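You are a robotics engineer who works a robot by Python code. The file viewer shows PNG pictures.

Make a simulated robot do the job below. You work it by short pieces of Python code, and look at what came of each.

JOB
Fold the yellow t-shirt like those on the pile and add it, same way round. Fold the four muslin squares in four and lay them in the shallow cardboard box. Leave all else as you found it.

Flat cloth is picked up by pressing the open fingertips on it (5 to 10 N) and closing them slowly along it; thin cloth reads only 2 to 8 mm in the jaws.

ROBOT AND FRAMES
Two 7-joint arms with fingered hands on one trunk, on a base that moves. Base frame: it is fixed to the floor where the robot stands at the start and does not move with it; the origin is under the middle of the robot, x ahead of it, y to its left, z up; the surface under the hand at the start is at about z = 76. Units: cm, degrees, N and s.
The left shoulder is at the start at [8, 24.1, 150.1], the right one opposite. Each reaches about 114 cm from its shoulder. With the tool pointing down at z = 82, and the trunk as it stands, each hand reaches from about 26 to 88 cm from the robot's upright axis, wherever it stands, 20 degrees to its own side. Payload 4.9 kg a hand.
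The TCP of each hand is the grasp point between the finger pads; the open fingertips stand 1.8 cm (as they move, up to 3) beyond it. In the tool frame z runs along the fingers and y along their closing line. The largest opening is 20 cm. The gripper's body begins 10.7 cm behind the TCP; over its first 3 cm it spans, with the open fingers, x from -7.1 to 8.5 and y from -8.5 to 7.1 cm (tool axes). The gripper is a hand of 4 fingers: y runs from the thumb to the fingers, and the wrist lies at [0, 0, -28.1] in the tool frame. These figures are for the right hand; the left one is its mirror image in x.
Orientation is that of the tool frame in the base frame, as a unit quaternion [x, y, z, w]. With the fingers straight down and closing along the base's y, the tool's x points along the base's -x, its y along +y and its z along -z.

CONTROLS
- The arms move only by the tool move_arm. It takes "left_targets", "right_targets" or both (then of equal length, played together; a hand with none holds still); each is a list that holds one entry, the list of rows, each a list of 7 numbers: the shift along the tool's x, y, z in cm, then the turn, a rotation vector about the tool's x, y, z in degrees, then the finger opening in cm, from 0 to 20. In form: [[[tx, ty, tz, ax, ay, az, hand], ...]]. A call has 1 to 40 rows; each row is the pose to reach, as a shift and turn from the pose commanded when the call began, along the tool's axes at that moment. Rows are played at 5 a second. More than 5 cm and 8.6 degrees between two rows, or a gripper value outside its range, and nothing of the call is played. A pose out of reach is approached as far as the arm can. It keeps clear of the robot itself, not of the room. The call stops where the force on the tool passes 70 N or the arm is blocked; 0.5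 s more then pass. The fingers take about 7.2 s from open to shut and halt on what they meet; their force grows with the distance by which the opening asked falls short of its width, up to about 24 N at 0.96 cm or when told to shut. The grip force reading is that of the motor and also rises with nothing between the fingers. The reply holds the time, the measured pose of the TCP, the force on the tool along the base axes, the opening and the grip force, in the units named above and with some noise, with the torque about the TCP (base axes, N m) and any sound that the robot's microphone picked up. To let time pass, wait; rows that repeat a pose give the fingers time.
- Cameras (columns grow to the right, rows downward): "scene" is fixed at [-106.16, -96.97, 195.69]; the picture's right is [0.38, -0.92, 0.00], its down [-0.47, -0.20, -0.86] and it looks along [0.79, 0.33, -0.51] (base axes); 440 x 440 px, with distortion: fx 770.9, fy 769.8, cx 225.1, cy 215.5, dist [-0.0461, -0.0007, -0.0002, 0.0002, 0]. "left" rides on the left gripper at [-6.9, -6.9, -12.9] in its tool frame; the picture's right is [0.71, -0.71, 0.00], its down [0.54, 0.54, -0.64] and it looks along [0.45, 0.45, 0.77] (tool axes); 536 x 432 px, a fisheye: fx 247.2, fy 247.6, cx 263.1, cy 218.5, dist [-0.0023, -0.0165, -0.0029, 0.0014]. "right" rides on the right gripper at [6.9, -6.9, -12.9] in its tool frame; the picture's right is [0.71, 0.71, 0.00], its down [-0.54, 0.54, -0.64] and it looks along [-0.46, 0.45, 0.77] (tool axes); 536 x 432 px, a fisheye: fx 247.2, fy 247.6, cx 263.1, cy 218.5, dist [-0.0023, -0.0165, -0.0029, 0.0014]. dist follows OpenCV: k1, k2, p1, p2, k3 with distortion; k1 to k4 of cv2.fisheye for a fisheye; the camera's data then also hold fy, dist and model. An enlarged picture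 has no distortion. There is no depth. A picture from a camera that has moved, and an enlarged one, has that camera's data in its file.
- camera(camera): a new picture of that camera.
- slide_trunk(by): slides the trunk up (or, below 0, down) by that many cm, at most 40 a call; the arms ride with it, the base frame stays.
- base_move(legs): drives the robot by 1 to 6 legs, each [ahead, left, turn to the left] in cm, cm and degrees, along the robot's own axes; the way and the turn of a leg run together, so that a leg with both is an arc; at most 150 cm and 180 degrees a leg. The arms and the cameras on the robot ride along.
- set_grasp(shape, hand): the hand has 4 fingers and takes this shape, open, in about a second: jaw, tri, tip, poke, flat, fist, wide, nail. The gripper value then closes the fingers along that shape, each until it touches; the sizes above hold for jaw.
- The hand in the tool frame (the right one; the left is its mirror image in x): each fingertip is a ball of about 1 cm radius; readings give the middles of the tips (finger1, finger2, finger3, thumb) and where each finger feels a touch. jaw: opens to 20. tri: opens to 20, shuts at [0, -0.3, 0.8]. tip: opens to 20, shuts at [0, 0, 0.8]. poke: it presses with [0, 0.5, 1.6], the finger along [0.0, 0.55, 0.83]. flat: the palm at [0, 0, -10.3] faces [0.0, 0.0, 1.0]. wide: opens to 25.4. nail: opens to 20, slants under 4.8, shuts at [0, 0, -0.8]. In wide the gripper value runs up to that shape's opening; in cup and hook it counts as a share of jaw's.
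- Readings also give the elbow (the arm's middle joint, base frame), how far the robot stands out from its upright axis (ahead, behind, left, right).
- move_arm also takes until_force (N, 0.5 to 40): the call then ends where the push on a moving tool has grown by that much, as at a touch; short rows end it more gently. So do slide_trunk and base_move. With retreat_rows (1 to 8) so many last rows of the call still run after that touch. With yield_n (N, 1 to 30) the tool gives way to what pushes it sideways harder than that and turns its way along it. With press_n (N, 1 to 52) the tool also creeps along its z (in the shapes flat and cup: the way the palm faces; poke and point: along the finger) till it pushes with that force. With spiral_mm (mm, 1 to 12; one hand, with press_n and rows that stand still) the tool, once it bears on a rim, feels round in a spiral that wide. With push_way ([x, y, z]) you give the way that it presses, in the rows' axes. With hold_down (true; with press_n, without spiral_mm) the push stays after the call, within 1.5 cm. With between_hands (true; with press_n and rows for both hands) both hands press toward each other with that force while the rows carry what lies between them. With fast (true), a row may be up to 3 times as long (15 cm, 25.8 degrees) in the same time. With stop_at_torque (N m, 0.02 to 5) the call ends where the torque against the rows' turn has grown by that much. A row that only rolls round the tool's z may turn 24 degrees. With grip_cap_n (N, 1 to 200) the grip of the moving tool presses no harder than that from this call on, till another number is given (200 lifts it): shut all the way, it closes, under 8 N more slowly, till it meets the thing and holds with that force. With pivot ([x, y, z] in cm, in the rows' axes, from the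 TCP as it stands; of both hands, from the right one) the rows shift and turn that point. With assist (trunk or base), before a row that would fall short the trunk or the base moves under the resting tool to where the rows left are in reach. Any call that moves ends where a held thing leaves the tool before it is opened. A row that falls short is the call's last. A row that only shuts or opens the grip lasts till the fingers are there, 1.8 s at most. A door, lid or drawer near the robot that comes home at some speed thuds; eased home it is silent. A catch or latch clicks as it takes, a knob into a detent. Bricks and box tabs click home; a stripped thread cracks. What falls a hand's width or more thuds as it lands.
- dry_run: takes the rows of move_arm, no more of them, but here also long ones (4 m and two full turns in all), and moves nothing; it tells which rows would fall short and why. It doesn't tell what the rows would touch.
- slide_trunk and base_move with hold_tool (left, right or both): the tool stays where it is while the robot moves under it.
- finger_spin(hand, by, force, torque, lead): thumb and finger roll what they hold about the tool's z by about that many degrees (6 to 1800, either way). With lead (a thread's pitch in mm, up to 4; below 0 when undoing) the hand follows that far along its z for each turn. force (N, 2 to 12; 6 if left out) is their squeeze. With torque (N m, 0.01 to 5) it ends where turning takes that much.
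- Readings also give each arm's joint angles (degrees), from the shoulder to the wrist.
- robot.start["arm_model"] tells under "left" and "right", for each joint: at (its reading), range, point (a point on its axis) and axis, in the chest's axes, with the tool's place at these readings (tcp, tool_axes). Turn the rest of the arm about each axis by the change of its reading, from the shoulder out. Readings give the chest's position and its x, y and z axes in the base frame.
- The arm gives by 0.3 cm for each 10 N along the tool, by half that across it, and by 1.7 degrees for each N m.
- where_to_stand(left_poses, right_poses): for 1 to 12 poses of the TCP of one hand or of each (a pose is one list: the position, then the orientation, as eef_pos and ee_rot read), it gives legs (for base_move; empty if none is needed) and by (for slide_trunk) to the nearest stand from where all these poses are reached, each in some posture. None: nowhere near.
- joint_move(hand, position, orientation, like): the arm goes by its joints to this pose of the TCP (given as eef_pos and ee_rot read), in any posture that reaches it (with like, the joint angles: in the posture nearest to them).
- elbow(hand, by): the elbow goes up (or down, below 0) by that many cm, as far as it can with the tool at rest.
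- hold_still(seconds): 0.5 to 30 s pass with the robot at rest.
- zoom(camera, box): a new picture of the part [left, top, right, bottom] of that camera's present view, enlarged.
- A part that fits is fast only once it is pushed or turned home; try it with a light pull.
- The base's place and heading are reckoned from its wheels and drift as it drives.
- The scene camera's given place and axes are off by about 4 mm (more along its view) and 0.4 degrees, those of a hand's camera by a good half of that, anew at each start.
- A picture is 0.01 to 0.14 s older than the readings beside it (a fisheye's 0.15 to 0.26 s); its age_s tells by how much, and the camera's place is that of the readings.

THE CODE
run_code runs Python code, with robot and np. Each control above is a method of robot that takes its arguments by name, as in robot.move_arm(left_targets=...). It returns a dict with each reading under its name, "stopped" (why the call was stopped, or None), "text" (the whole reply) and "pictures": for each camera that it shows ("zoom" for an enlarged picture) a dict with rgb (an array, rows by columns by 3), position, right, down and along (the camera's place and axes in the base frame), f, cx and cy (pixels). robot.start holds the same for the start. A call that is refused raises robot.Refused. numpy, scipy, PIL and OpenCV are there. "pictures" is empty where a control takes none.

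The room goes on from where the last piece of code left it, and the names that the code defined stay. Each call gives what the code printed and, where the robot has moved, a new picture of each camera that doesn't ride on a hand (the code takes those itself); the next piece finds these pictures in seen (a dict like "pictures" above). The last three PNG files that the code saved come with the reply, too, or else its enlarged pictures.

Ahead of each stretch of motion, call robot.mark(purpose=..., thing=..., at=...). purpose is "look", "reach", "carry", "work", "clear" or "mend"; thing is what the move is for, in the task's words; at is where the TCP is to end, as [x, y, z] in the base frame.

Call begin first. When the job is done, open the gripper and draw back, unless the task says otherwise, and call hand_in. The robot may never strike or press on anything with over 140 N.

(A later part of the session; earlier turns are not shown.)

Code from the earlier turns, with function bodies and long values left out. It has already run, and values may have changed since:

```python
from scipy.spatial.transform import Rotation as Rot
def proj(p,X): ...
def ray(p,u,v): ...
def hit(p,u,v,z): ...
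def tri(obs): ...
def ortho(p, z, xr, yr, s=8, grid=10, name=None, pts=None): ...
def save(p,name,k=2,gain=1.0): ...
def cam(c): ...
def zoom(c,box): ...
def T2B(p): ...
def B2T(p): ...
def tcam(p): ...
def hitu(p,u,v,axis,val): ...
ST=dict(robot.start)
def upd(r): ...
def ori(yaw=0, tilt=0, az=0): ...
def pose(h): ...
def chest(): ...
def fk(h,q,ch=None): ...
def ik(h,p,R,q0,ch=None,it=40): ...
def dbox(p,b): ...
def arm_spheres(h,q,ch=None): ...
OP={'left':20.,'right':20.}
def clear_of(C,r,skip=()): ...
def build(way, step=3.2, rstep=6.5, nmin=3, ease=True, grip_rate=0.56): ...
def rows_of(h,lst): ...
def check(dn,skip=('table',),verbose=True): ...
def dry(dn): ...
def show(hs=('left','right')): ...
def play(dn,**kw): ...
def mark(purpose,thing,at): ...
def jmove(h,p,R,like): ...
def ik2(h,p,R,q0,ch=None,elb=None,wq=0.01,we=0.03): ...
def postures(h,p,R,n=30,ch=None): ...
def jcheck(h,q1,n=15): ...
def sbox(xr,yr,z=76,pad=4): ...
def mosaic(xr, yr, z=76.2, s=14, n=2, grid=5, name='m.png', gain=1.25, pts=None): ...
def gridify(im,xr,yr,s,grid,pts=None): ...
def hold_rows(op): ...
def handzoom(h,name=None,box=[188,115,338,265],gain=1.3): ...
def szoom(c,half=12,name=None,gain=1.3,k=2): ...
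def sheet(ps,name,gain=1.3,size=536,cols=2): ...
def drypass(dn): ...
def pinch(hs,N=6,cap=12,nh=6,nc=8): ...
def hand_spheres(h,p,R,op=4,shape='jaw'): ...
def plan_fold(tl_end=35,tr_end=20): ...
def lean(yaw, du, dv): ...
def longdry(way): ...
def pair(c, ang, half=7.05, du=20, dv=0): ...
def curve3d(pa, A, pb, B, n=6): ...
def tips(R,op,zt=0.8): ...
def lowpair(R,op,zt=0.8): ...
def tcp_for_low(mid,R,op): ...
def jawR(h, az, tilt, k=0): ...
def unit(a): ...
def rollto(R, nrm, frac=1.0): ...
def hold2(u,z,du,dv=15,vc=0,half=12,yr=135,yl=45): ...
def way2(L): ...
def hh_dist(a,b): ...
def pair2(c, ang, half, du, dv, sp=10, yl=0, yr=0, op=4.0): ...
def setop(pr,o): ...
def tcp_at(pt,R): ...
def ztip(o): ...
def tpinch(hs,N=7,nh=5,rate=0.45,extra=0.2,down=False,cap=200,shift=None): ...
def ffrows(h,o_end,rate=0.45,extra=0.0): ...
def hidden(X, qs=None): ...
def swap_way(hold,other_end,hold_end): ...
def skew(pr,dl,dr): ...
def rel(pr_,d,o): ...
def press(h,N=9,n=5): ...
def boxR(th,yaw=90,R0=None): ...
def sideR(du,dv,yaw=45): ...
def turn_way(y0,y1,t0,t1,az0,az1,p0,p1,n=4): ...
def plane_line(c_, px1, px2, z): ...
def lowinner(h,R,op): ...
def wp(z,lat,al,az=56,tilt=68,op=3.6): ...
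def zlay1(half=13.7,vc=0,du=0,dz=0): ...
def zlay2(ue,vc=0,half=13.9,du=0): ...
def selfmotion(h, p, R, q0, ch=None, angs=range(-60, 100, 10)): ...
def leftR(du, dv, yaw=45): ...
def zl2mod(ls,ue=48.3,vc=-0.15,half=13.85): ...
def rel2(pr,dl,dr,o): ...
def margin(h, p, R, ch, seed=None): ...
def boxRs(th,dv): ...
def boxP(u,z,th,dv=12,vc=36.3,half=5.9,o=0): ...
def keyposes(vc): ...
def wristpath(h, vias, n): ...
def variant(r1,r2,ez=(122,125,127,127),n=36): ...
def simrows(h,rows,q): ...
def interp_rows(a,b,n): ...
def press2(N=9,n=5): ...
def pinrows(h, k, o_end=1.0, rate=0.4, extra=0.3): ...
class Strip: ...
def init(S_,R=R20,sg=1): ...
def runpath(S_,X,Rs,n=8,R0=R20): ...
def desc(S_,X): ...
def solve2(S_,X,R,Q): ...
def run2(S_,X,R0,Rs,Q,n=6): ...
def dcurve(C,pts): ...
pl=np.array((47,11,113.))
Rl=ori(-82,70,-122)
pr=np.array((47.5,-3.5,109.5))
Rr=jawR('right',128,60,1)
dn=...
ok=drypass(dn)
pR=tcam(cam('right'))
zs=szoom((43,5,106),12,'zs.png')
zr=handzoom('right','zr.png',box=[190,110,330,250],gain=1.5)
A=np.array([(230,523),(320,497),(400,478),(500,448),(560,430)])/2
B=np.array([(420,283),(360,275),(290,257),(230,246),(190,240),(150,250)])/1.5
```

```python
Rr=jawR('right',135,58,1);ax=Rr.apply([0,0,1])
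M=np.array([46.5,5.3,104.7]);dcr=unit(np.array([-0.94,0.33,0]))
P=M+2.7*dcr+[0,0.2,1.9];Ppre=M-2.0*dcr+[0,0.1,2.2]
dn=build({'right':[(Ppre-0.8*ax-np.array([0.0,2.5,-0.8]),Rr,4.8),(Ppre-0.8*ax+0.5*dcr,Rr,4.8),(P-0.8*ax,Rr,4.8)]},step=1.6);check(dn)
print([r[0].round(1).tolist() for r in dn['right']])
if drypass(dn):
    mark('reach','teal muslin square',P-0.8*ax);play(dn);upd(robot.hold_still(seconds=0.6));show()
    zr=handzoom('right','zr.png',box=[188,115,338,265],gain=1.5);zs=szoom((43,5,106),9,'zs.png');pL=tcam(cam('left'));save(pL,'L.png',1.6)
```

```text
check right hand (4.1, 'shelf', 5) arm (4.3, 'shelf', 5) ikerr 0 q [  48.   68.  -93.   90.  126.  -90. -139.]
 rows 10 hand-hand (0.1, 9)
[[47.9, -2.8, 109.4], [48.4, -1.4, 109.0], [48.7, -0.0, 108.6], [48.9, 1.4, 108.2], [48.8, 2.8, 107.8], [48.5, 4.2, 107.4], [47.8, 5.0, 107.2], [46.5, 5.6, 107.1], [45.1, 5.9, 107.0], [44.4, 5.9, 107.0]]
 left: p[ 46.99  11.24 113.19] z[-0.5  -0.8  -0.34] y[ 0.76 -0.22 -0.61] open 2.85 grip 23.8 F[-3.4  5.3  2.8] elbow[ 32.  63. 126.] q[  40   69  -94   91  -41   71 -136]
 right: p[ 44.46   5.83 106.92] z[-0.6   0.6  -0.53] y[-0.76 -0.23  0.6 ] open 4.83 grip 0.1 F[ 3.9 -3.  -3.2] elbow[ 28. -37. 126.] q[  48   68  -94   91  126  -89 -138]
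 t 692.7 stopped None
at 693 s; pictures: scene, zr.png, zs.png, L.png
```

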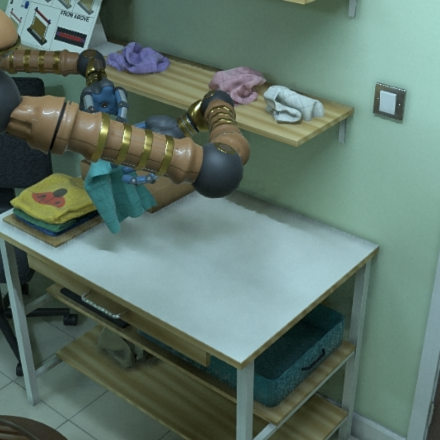

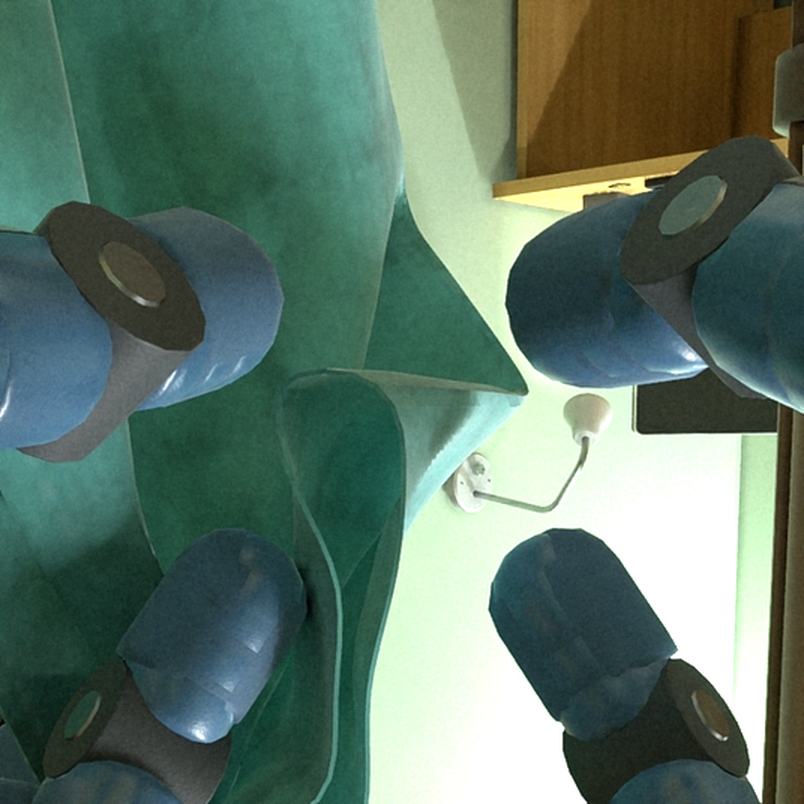

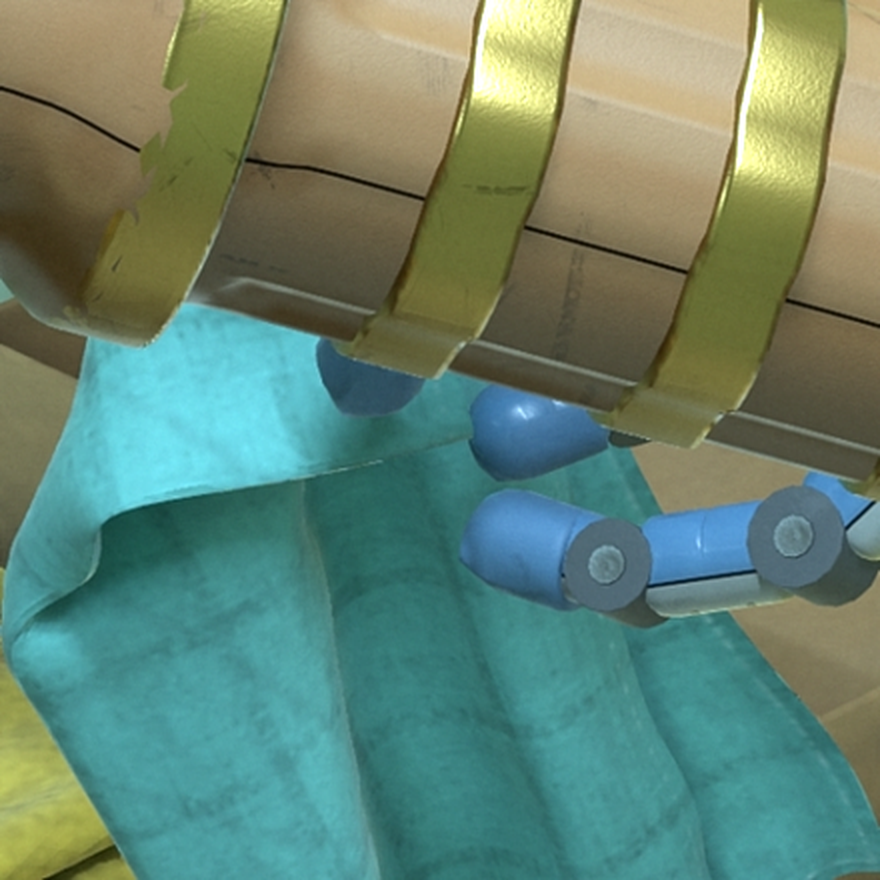

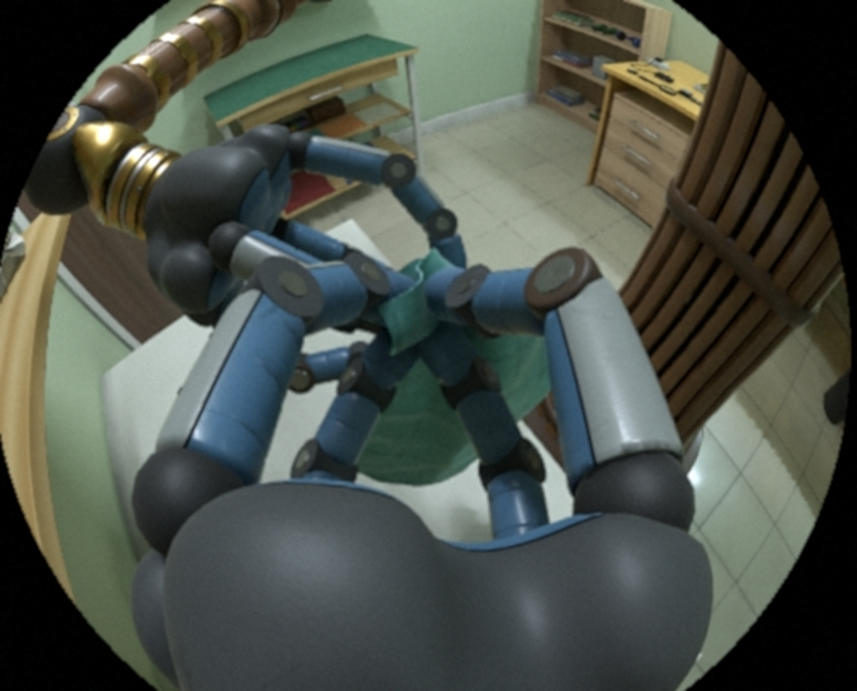

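```python
pl,Rl=pose('left');pr,Rr=pose('right');P0=pr+0.8*Rr.apply([0,0,1]);print(P0.round(2),proj(zr,[P0])*1.5)
for az,t in [(135,58),(125,58),(118,58),(125,68),(118,68),(118,75),(110,70)]:
    R=jawR('right',az,t,1);P=P0+[0,0,0.7];print(az,t,hh_dist((pl,Rl,2.9),(P-0.8*R.apply([0,0,1]),R,4.8)),hh_dist((pl,Rl,2.9),(P-0.8*R.apply([0,0,1]),R,3.0)))
print(hh_dist((pl,Rl,2.9),(pr,Rr,4.8)))
```

```text
[ 43.98   6.32 106.5 ] [[397.93609167 470.56894294]]
135 58 -0.6 -0.4
125 58 0.1 0.3
118 58 0.5 0.8
125 68 0.6 1.1
118 68 1.0 1.4
118 75 1.4 1.8
110 70 1.6 2.0
-0.1
at 693 s; pictures: none, as the robot has not moved
```

```python
R=jawR('right',124,68,1);P=P0+[0.1,0.1,0.4];p=P-0.8*R.apply([0,0,1])
dn=build({'right':[(p,R,4.2)]},step=1,rstep=4);dn['right']+=[(p,R,o) for o in (3.6,3.0,2.4,1.8,1.2,0.6,0,0,0)]
res,hh=check(dn)
if drypass(dn):
    mark('reach','teal muslin square',p);play(dn,grip_cap_n=200);show()
    zr=handzoom('right','zr.png',box=[188,115,338,265],gain=1.5);zs=szoom((43,5,106),9,'zs.png')
```

```text
check right hand (5.9, 'shelf', 1) arm (6.1, 'shelf', 1) ikerr 0 q [  55.   62.  -94.   91.  130.  -85. -136.]
 rows 15 hand-hand (0.7, 0)
 left: p[ 47.04  11.07 113.06] z[-0.5  -0.8  -0.34] y[ 0.76 -0.22 -0.61] open 2.43 grip 10.9 F[-1.9  1.2 -0.7] elbow[ 32.  63. 126.] q[  40   69  -94   91  -41   70 -136]
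 right: p[ 44.35   5.85 107.2 ] z[-0.52  0.76 -0.38] y[-0.74 -0.18  0.65] open 2.61 grip 24.4 F[ 0.5  2.7 -0.4] elbow[ 24. -38. 122.] q[  55   62  -94   92  130  -85 -136]
 t 697.4 stopped None
at 698 s; pictures: scene, zr.png, zs.png
```

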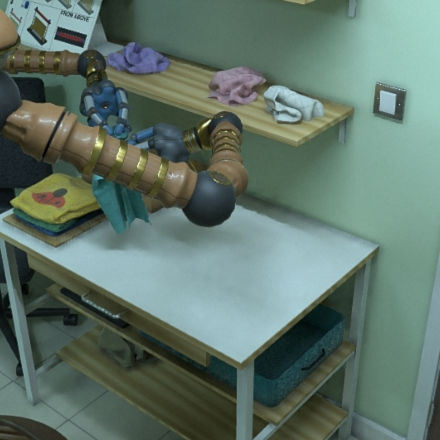

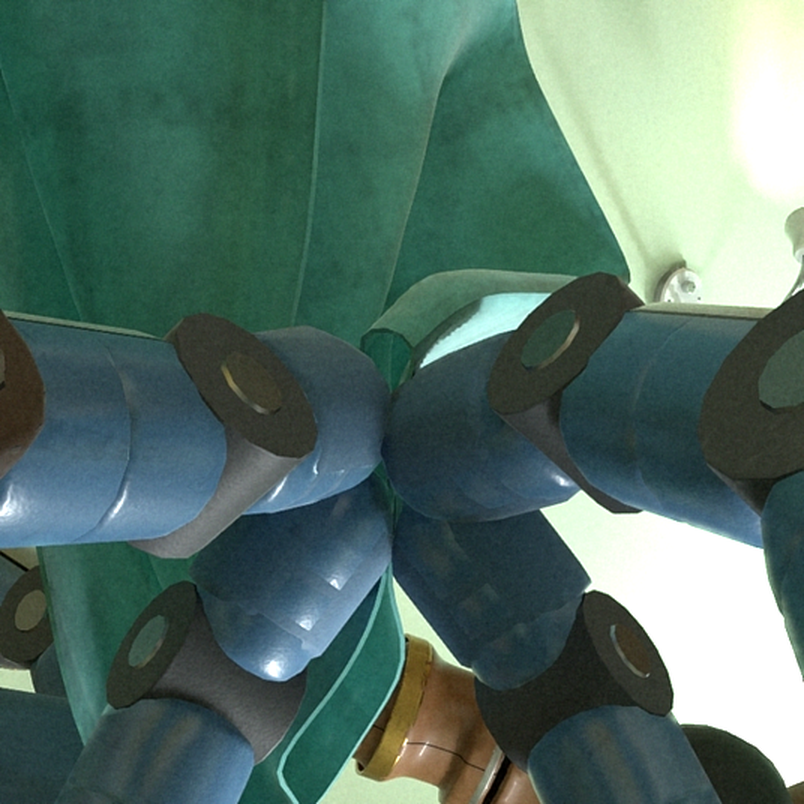

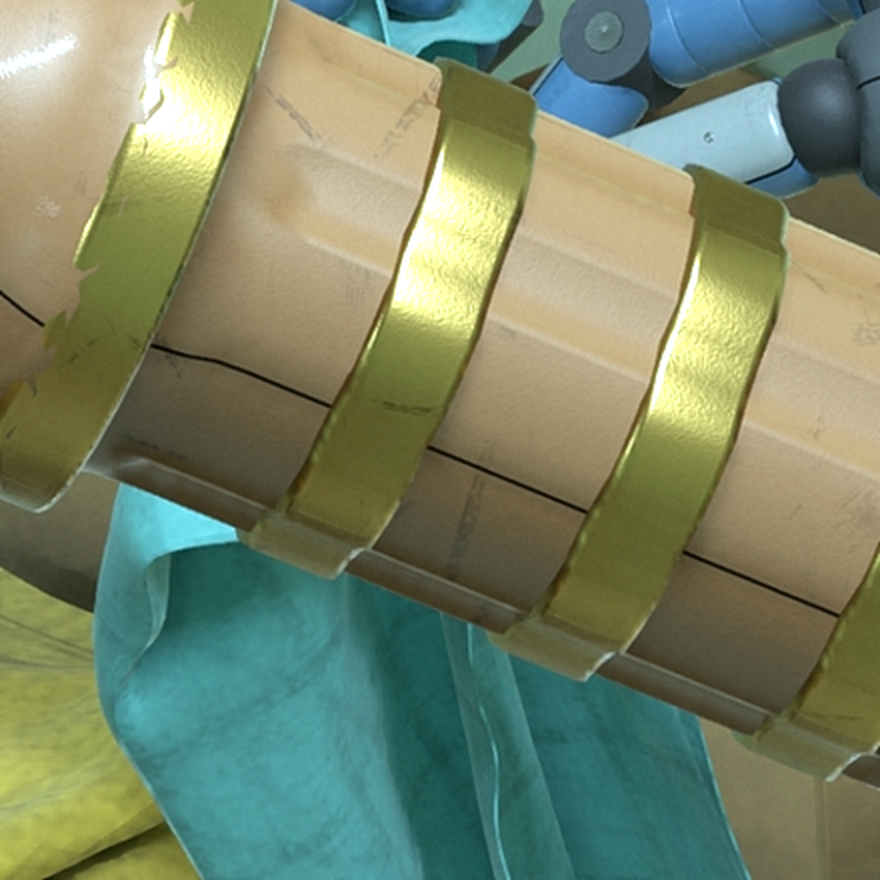

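```python
zl=handzoom('left','zl.png',box=[215,135,325,245],gain=1.6)
print({k:v for k,v in ST.items() if k.startswith('left') and k not in('left_joint angles',)})
print(ST['text'][:1800])
```

```text
{'left_eef_pos': [48.26, -2.58, 113.06], 'left_ee_rot': [0.618, 0.536, -0.575, 0.008], 'left_ft_force': [-1.5, 1.7, -0.7], 'left_wrist_torque': [0.03, 0.12, 0.56], 'left_opening': 2.43, 'left_finger_force': 10.9, 'left_shape': 'jaw', 'left_fingertips': [[-1.3, -0.22, 0.41], [0.07, 1.19, 0.47], [1.08, 0.04, 0.34], [-0.01, -1.63, 0.52]], 'left_elbow': [48.4, 51.9, 126.5], "left joints allow a turn about the tool's z of": [50.0, -360.0], 'left_mean force': [-1.48, 1.81, -0.62], 'left_touch': [[-3.9, 0.4, 1.77], None, None, None], 'left hand out of reach, approached as far as the arm can': 'row 1'}
time: 697.4
left_eef_pos: [48.26, -2.58, 113.06]
left_ee_rot: [0.618, 0.536, -0.575, 0.008]
left_ft_force: [-1.5, 1.7, -0.7]
left_mean force: [-1.48, 1.81, -0.62]
left_wrist_torque: [0.03, 0.12, 0.56]
left_opening: 2.43
left_finger_force: 10.9
left_shape: jaw
left_fingertips: [[-1.3, -0.22, 0.41], [0.07, 1.19, 0.47], [1.08, 0.04, 0.34], [-0.01, -1.63, 0.52]]
left_joint angles: [40.4, 68.8, -93.6, 91.0, -41.3, 70.5, -136.1]
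left_elbow: [48.4, 51.9, 126.5]
right_eef_pos: [44.21, -6.83, 107.2]
right_ee_rot: [-0.436, 0.707, 0.541, 0.129]
right_ft_force: [1.2, 2.5, -0.4]
right_mean force: [1.8, 1.86, 0.54]
right_wrist_torque: [-0.23, 0.17, 0.42]
right_opening: 2.61
right_finger_force: 24.4
right_shape: jaw
right_fingertips: [[1.07, -0.01, 0.15], [0.06, 1.03, 0.14], [-0.84, -0.33, 0.05], [-0.01, -1.4, 0.46]]
right_joint angles: [54.7, 62.3, -93.6, 91.8, 129.7, -85.1, -135.8]
right_elbow: [12.4, -43.6, 121.9]
right joints allow a turn about the tool's z of: [330.0, -40.0]
trunk travel left (down, up): [-44.7, 39.3]
robot x, y, heading: [-5.38, 17.73, -16.0]
stands out: [78.0, 30.0, 56.0, 63.0]
chest position: [-4.93, 17.38, 142.87]
chest axes: [[0.9608, -0.2771, -0.0049], [0.2771, 0.9609, 0.0005], [0.0046, -0.0018, 1.0]]
at 698 s; pictures: zl.png
```

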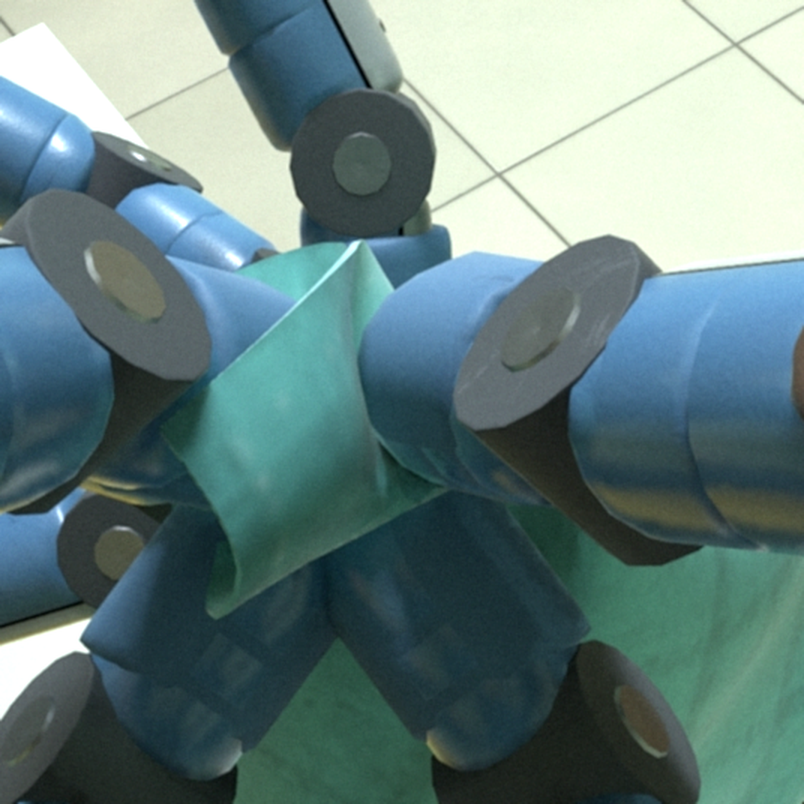

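```python
def boxRs2(th,dv,yl=45,yr=45): return Rot.from_euler('y',-th,degrees=True)*Rot.from_euler('x',-dv,degrees=True)*ori(yl,0,0),Rot.from_euler('y',-th,degrees=True)*Rot.from_euler('x',dv,degrees=True)*ori(yr,0,0)
def bP(u,z,th,dv=18,vc=36.7,half=5.5,o=0,yl=45,yr=45,dul=0):
    Rl,Rr=boxRs2(th,dv,yl,yr);return ((np.array([u+dul,vc+half,z]),Rl,o),(np.array([u,vc-half,z]),Rr,o))
for dv in (14,18,22):
    for half in (5.2,5.6):
        a=bP(80,90,60,dv,half=half,o=2.6);b=bP(80,90,40,dv,half=half,o=5);print(dv,half,hh_dist(*a),hh_dist(*b))
def pdist(dn):
    return np.array([np.linalg.norm(a[0]+0.6*a[1].apply([0,0,1])-b[0]-0.6*b[1].apply([0,0,1])) for a,b in zip(dn['left'],dn['right'])]).round(1)
H=bP(51,114,62,20,vc=11,half=5.4)
way={'left':[((48.5,13,113.5),ori(-42,70,-82),0),((50,15.3,114),ori(-2,68,-42),0),H[0]],
     'right':[((47,4.6,109.5),jawR('right',95,58,1),0),((49.5,5.2,112.8),ori(50,55,55),0),H[1]]}
dn=build(way,rstep=5.5);check(dn);print(pdist(dn));print(drypass(dn))
q={h:ST[h+'_joint angles'] for h in OP}
for h in q:
    for i,(p_,R_,o_) in enumerate(dn[h]):
        q[h],e=ik(h,p_,R_,q[h])
        if i%3==0: print(h,i,np.round(q[h]),round(e,1))
```

```text
14 5.2 1.5 1.0
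14 5.6 2.3 1.8
18 5.2 2.3 1.7
18 5.6 3.1 2.5
22 5.2 3.0 2.5
22 5.6 3.8 3.3
 check left hand (7.7, 'shelf', 0) arm (7.9, 'shelf', 0) ikerr 0 q [  31.   99. -125.  141.    1.  -78.  -99.]
 check right hand (7.1, 'shelf', 0) arm (7.3, 'shelf', 0) ikerr 0 q [  72.   57. -110.  144.    4.  -66.  -69.]
 rows 24 hand-hand (2.7, 0)
[ 7.8  7.9  8.   8.1  8.2  8.3  8.4  8.5  8.6  8.7  8.8  8.9  9.   9.1
  9.3  9.4  9.6  9.7  9.9 10.  10.2 10.3 10.4 10.4]
True
left 0 [  41.   69.  -94.   92.  -42.   68. -135.] 0.0
left 3 [  50.   68.  -98.  104.  -47.   51. -125.] 0.0
left 6 [  57.   72. -104.  115.  -55.   31. -114.] 0.0
left 9 [  54.   89. -118.  125.  -63.   -1.  -95.] 0.0
left 12 [  43.  105. -131.  133.  -42.  -34.  -99.] 0.0
left 15 [  36.  106. -134.  139.  -23.  -56. -105.] 0.0
left 18 [  34.  104. -131.  140.  -13.  -65. -103.] 0.0
left 21 [  32.  100. -127.  141.   -3.  -74. -100.] 0.0
right 0 [  56.   62.  -94.   92.  129.  -84. -135.] 0.0
right 3 [  62.   63.  -95.  100.  125.  -74. -126.] 0.0
right 6 [  67.   66.  -97.  108.  119.  -64. -116.] 0.0
right 9 [  71.   69.  -99.  117.  108.  -52. -107.] 0.0
right 12 [  73.   73. -101.  126.   89.  -41.  -94.] 0.0
right 15 [  75.   71. -103.  134.   60.  -40.  -76.] 0.0
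right 18 [  74.   64. -104.  140.   35.  -52.  -69.] 0.0
right 21 [  72.   59. -108.  144.   12.  -62.  -68.] 0.0
at 698 s; pictures: scene
```

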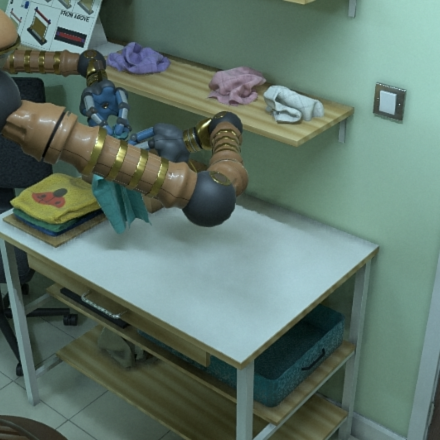

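```python
H=bP(57,114,58,19,vc=12,half=5.15)
way={'left':[((49.5,13,113.5),ori(-42,70,-82),0),((53,15.3,114),ori(-2,66,-44),0),H[0]],
     'right':[((48,4.6,109.5),jawR('right',95,58,1),0),((52.5,5.6,112.8),ori(50,55,55),0),H[1]]}
dn=build(way,rstep=5.5);res,hh=check(dn);print(pdist(dn))
if hh[0]>1.2 and drypass(dn):
    mark('work','teal muslin square',H[1][0]);play(dn);upd(robot.hold_still(seconds=0.6));show()
    pL=tcam(cam('left'));pR=tcam(cam('right'));save(pL,'L.png',1.6);save(pR,'R.png',1.6,1.3)
    zs=szoom((58,12,100),19,'zs.png')
```

```text
check left hand (7.7, 'shelf', 0) arm (7.9, 'shelf', 0) ikerr 0 q [  29.  108. -126.  133.    8.  -64.  -92.]
 check right hand (7.1, 'shelf', 0) arm (7.3, 'shelf', 0) ikerr 0 q [  61.   63. -102.  136.   13.  -66.  -64.]
 rows 23 hand-hand (2.7, 0)
[7.8 7.9 8.  8.1 8.3 8.4 8.5 8.6 8.6 8.7 8.7 8.7 8.8 8.9 9.  9.1 9.2 9.4
 9.5 9.7 9.8 9.9 9.9]
 left: p[ 56.9   16.93 113.99] z[ 0.8  -0.33 -0.5 ] y[-0.18  0.67 -0.72] open 1.89 grip 24.3 F[-4.1 -3.8  1.4] elbow[ 36.  61. 151.] q[  33  103 -122  134    8  -66  -99]
 right: p[ 57.09   7.01 114.17] z[ 0.8   0.33 -0.5 ] y[-0.57  0.67 -0.48] open 2.31 grip 23.1 F[3.6 2.6 1. ] elbow[ 20. -41. 121.] q[  61   61 -102  137   12  -67  -65]
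 t 703.6 stopped None
at 704 s; pictures: scene, L.png, R.png, zs.png
```

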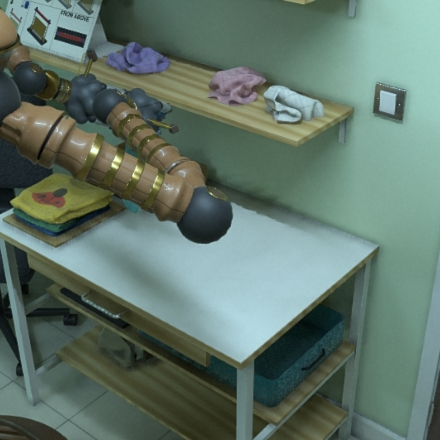

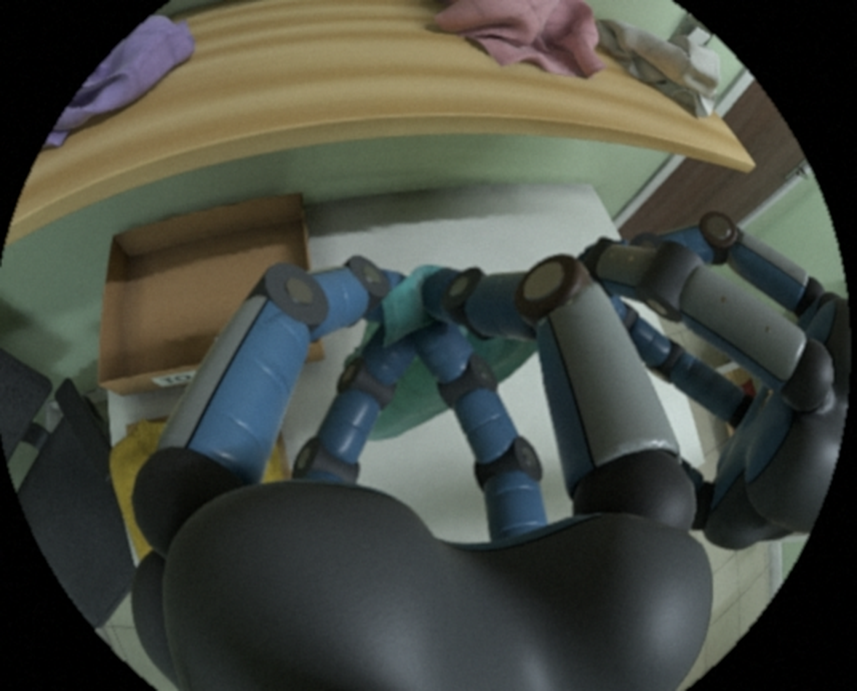

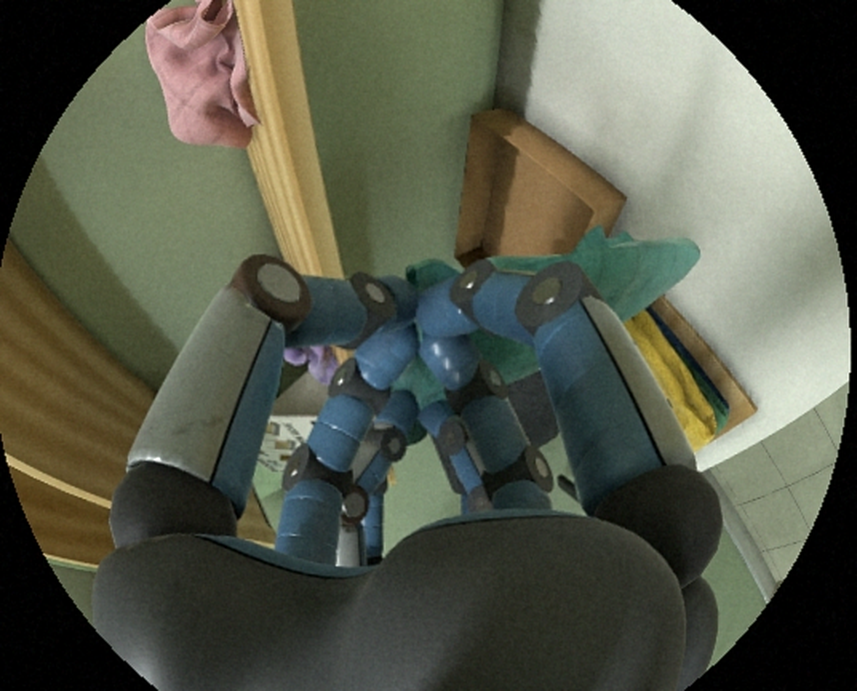

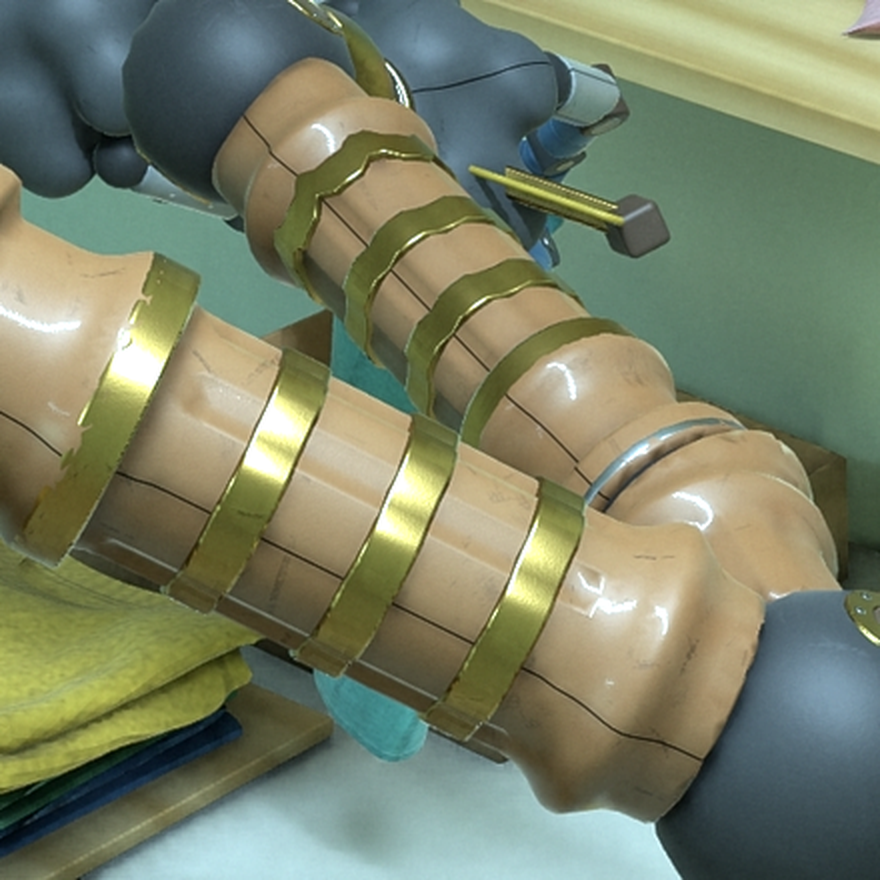

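```python
zl=handzoom('left','zl.png',box=[205,145,355,295],gain=1.6)
zr=handzoom('right','zr.png',box=[240,110,450,320],gain=1.7)
zr2=handzoom('right','zr2.png',box=[215,150,345,280],gain=1.7)
```

```text
at 704 s; pictures: zl.png, zr.png, zr2.png
```

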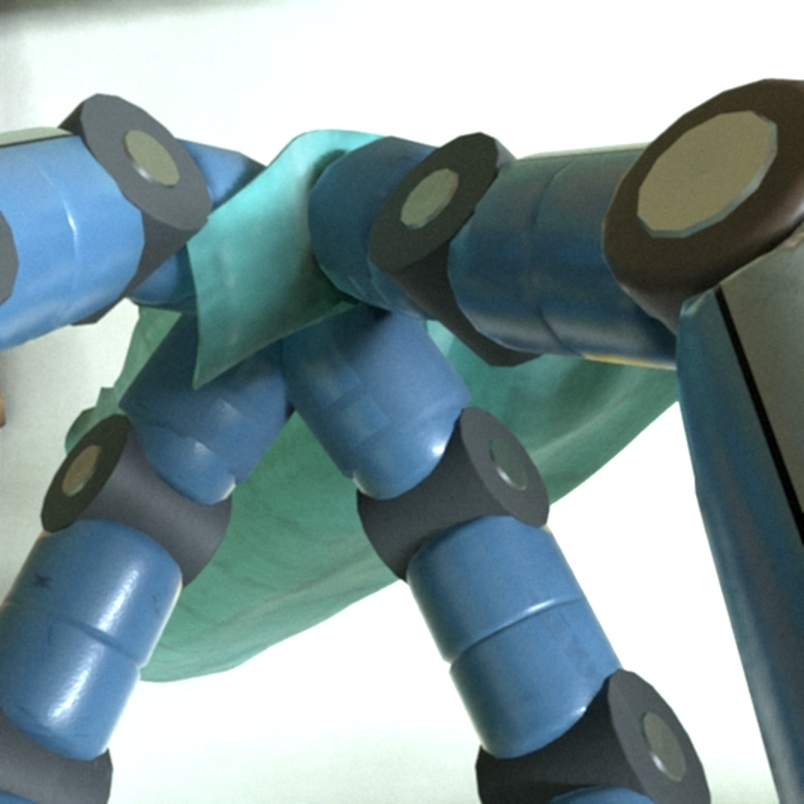

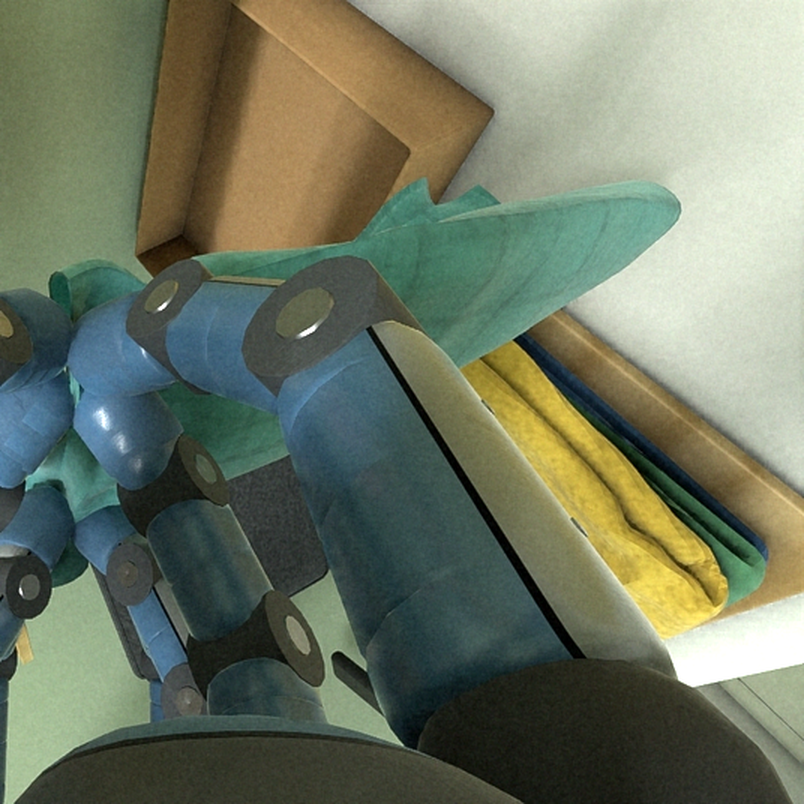

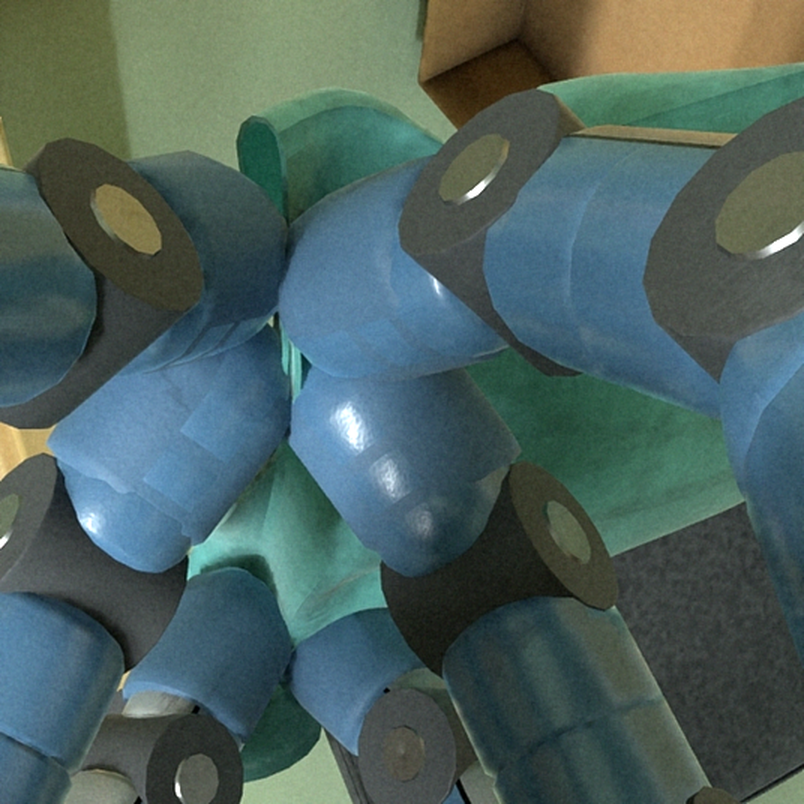

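```python
k=1.5
print('M2',tri([(zr,675/k,198/k),(zs,395/2,758/2)]))
for a in [(425,178),(480,187),(500,202)]:
    for b in [(70,445),(80,415),(103,388),(140,308)]:
        X,e=tri([(zr,a[0]/k,a[1]/k),(zl,b[0]/k,b[1]/k)])
        if e[0]<0.6:print(a,b,X,e)
for X in [(58,8,86),(58,20,88),(60,18,90)]: print(X,(proj(zl,[X])*k).round(),(proj(zr,[X])*k).round(),(proj(zs,[X])*2).round())
```

```text
M2 (array([55.54, 13.92, 84.7 ]), [0.02, 0.02])
(425, 178) (70, 445) [64.52 18.51 87.01] [0.46, 0.46]
(425, 178) (80, 415) [64.81 18.08 87.56] [0.06, 0.06]
(425, 178) (103, 388) [64.77 17.28 88.64] [0.51, 0.51]
(58, 8, 86) [[395. 542.]] [[713.  45.]] [[529. 753.]]
(58, 20, 88) [[ 70. 619.]] [[501. 288.]] [[333. 631.]]
(60, 18, 90) [[117. 532.]] [[463. 250.]] [[393. 589.]]
at 704 s; pictures: none, as the robot has not moved
```

```python
def bQ(u,z,th,dl=(0,0),dv=20,vc=35.7,half=4.8,o=0,yl=45,yr=45):
    Rl,Rr=boxRs2(th,dv,yl,yr);return ((np.array([u+dl[0],vc+half,z+dl[1]]),Rl,o),(np.array([u,vc-half,z]),Rr,o))
L=[bQ(57,116.5,58,(0,-2.6),vc=20),bQ(59,116.5,58,(0,-2.6))]
dn=build(way2(L),step=2.2);res,hh=check(dn);print(pdist(dn))
if hh[0]>1.0 and drypass(dn):
    mark('carry','teal muslin square',L[-1][1][0]);play(dn);upd(robot.hold_still(seconds=0.8));show()
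    pL=tcam(cam('left'));pR=tcam(cam('right'));save(pL,'L.png',1.6,1.3);save(pR,'R.png',1.6,1.3)
    zs=szoom((60,36,100),19,'zs.png')
```

```text
check left hand (8.5, 'shelf', 13) arm (26.8, 'chair', 13) ikerr 0 q [  64.  108. -126.  132.  -12.  -36.  -97.]
 check right hand (8.7, 'shelf', 13) arm (27.9, 'shelf', 13) ikerr 0 q [ 22.  60. -88. 120.   9. -82. -57.]
 rows 14 hand-hand (2.5, 0)
[9.5 9.5 9.5 9.6 9.5 9.5 9.5 9.5 9.5 9.5 9.5 9.5 9.5 9.6]
 left: p[ 59.01  40.58 113.95] z[ 0.8  -0.34 -0.5 ] y[-0.17  0.66 -0.73] open 1.89 grip 23.8 F[-5.1 -3.8  2.8] elbow[ 18.  78. 153.] q[  66  106 -124  132  -10  -35 -101]
 right: p[ 59.   31.  116.3] z[ 0.8   0.34 -0.5 ] y[-0.58  0.67 -0.47] open 2.28 grip 24.0 F[ 4.3  3.4 -0.7] elbow[ 35. -19. 121.] q[ 22  60 -88 120   8 -83 -56]
 t 708.2 stopped None
at 708 s; pictures: scene, L.png, R.png, zs.png
```

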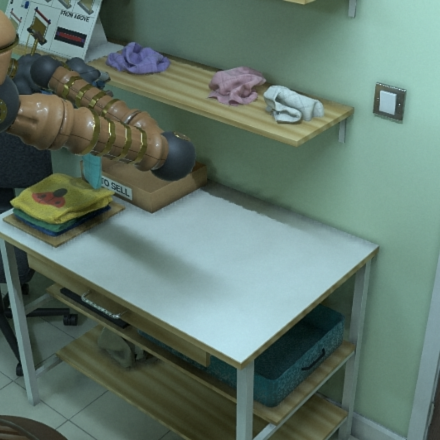

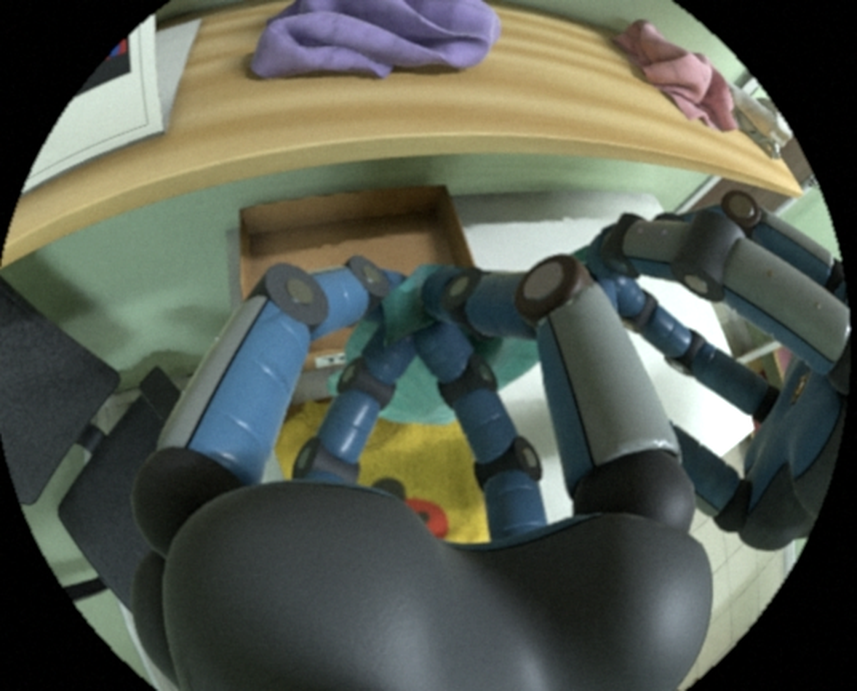

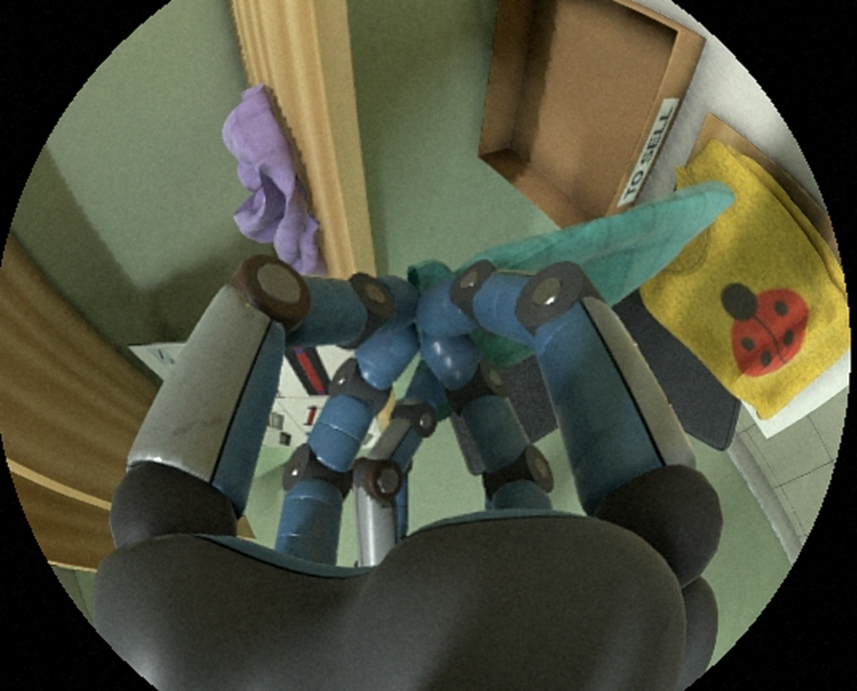

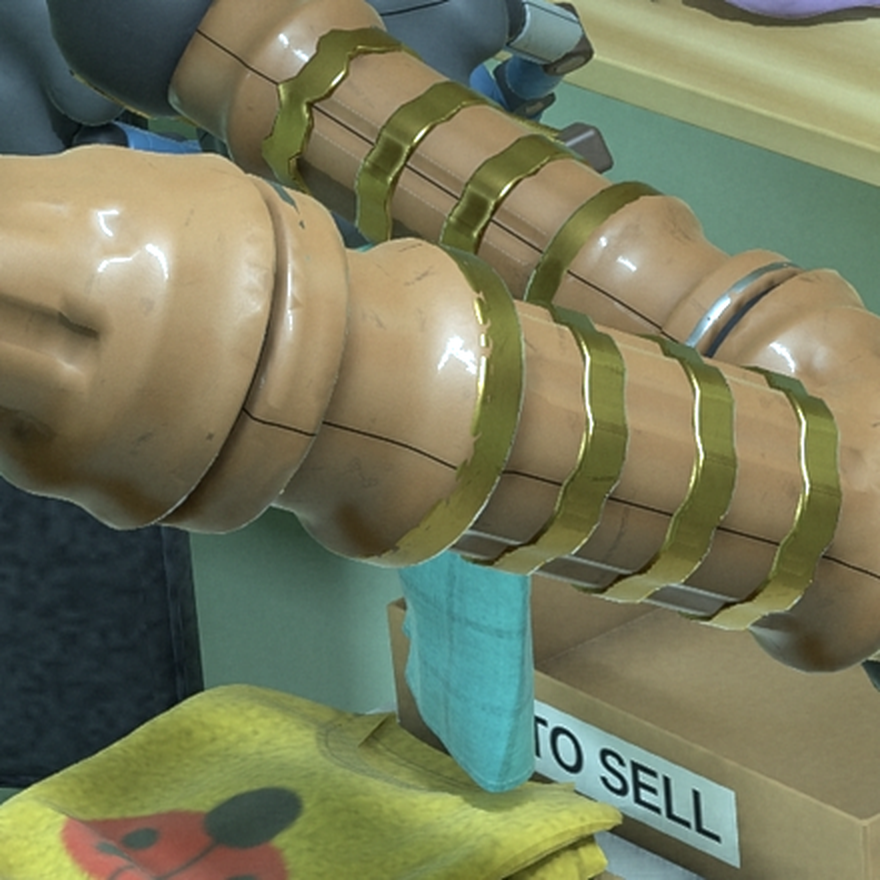

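```python
zl=handzoom('left','zl.png',box=[195,145,355,305],gain=1.9)
print('M2',tri([(pR,728/1.6,192/1.6),(zs,505/2,790/2)]))
print('hem',tri([(pL,330/1.6,390/1.6),(zs,410/2,705/2)]),tri([(pL,330/1.6,390/1.6),(zs,405/2,630/2)]))
for z in (86,88,90): print(z,hit(zs,410/2,705/2,z).round(1),hit(pL,330/1.6,390/1.6,z).round(1),hit(pL,440/1.6,423/1.6,z).round(1))
```

```text
M2 (array([57.89, 31.92, 85.22]), [0.04, 0.04])
hem (array([64.38, 44.42, 82.91]), [0.74, 0.74]) (array([63.82, 44.25, 86.92]), [0.26, 0.26])
86 [59.8 40.  86. ] [64.3 44.1 86. ] [57.6 33.2 86. ]
88 [57.3 37.  88. ] [63.8 44.1 88. ] [57.4 33.8 88. ]
90 [54.9 34.1 90. ] [63.3 44.2 90. ] [57.3 34.3 90. ]
at 708 s; pictures: zl.png
```

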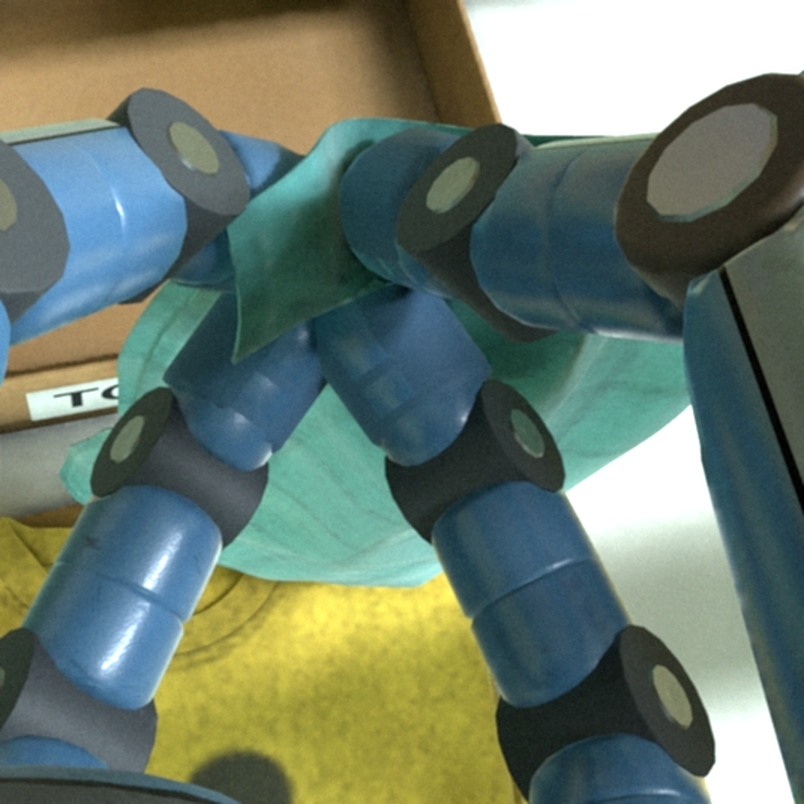

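```python
kw=dict(half=4.72,vc=35.5)
L=[bQ(62,113.2,62,(0,-3.0),**kw),bQ(66,108.6,68,(-0.2,-3.1),**kw),bQ(71,103.5,72,(-0.6,-3.1),**kw),bQ(77,99.6,73,(-1,-3),**kw),bQ(83,98.5,73,(-1.2,-2.9),**kw),bQ(89,98.4,73,(-1.2,-2.9),**kw)]
dn=build(way2(L),step=1.7);res,hh=check(dn);print(pdist(dn));ok=drypass(dn);print(ok)
```

```text
check left hand (2.3, 'shelf', 16) arm (4.3, 'chair', 21) ikerr 0 q [  45.   62. -105.   66.  -62.  -11.  -86.]
 check right hand (2.0, 'shelf', 8) arm (5.2, 'shelf', 23) ikerr 0 q [  4.  58. -86.  52. -25. -29. -34.]
 rows 24 hand-hand (2.9, 0)
[9.5 9.5 9.5 9.5 9.5 9.5 9.5 9.6 9.6 9.6 9.6 9.6 9.6 9.6 9.6 9.6 9.6 9.6
 9.6 9.6 9.6 9.6 9.6 9.6]
True
at 708 s; pictures: scene
```

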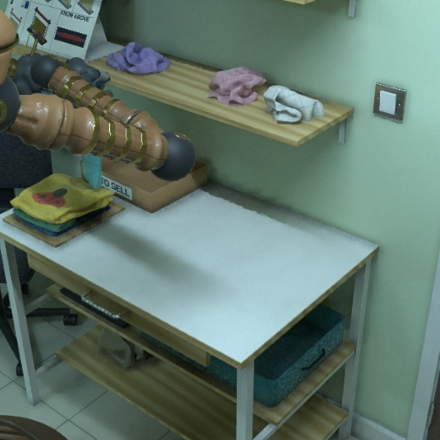

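```python
mark('carry','teal muslin square',L[-1][1][0]);play(dn);upd(robot.hold_still(seconds=0.5));show()
pL=tcam(cam('left'));pR=tcam(cam('right'));save(pL,'L.png',1.6,1.5);save(pR,'R.png',1.6,1.6)
zs=szoom((80,36,88),19,'zs.png',1.6)
```

```text
left: p[87.96 40.38 95.46] z[ 0.9  -0.34 -0.27] y[ 0.03  0.67 -0.75] open 1.89 grip 24.7 F[-2.9  0.1  3.1] elbow[ 28.  65. 121.] q[  46   62 -104   67  -64  -11  -85]
 right: p[88.83 31.02 98.28] z[ 0.89  0.35 -0.28] y[-0.45  0.66 -0.6 ] open 2.28 grip 24.0 F[2.5 1.4 2.5] elbow[ 36.  -8. 120.] q[  5  58 -86  54 -23 -30 -35]
 t 714.4 stopped None
at 715 s; pictures: scene, L.png, R.png, zs.png
```

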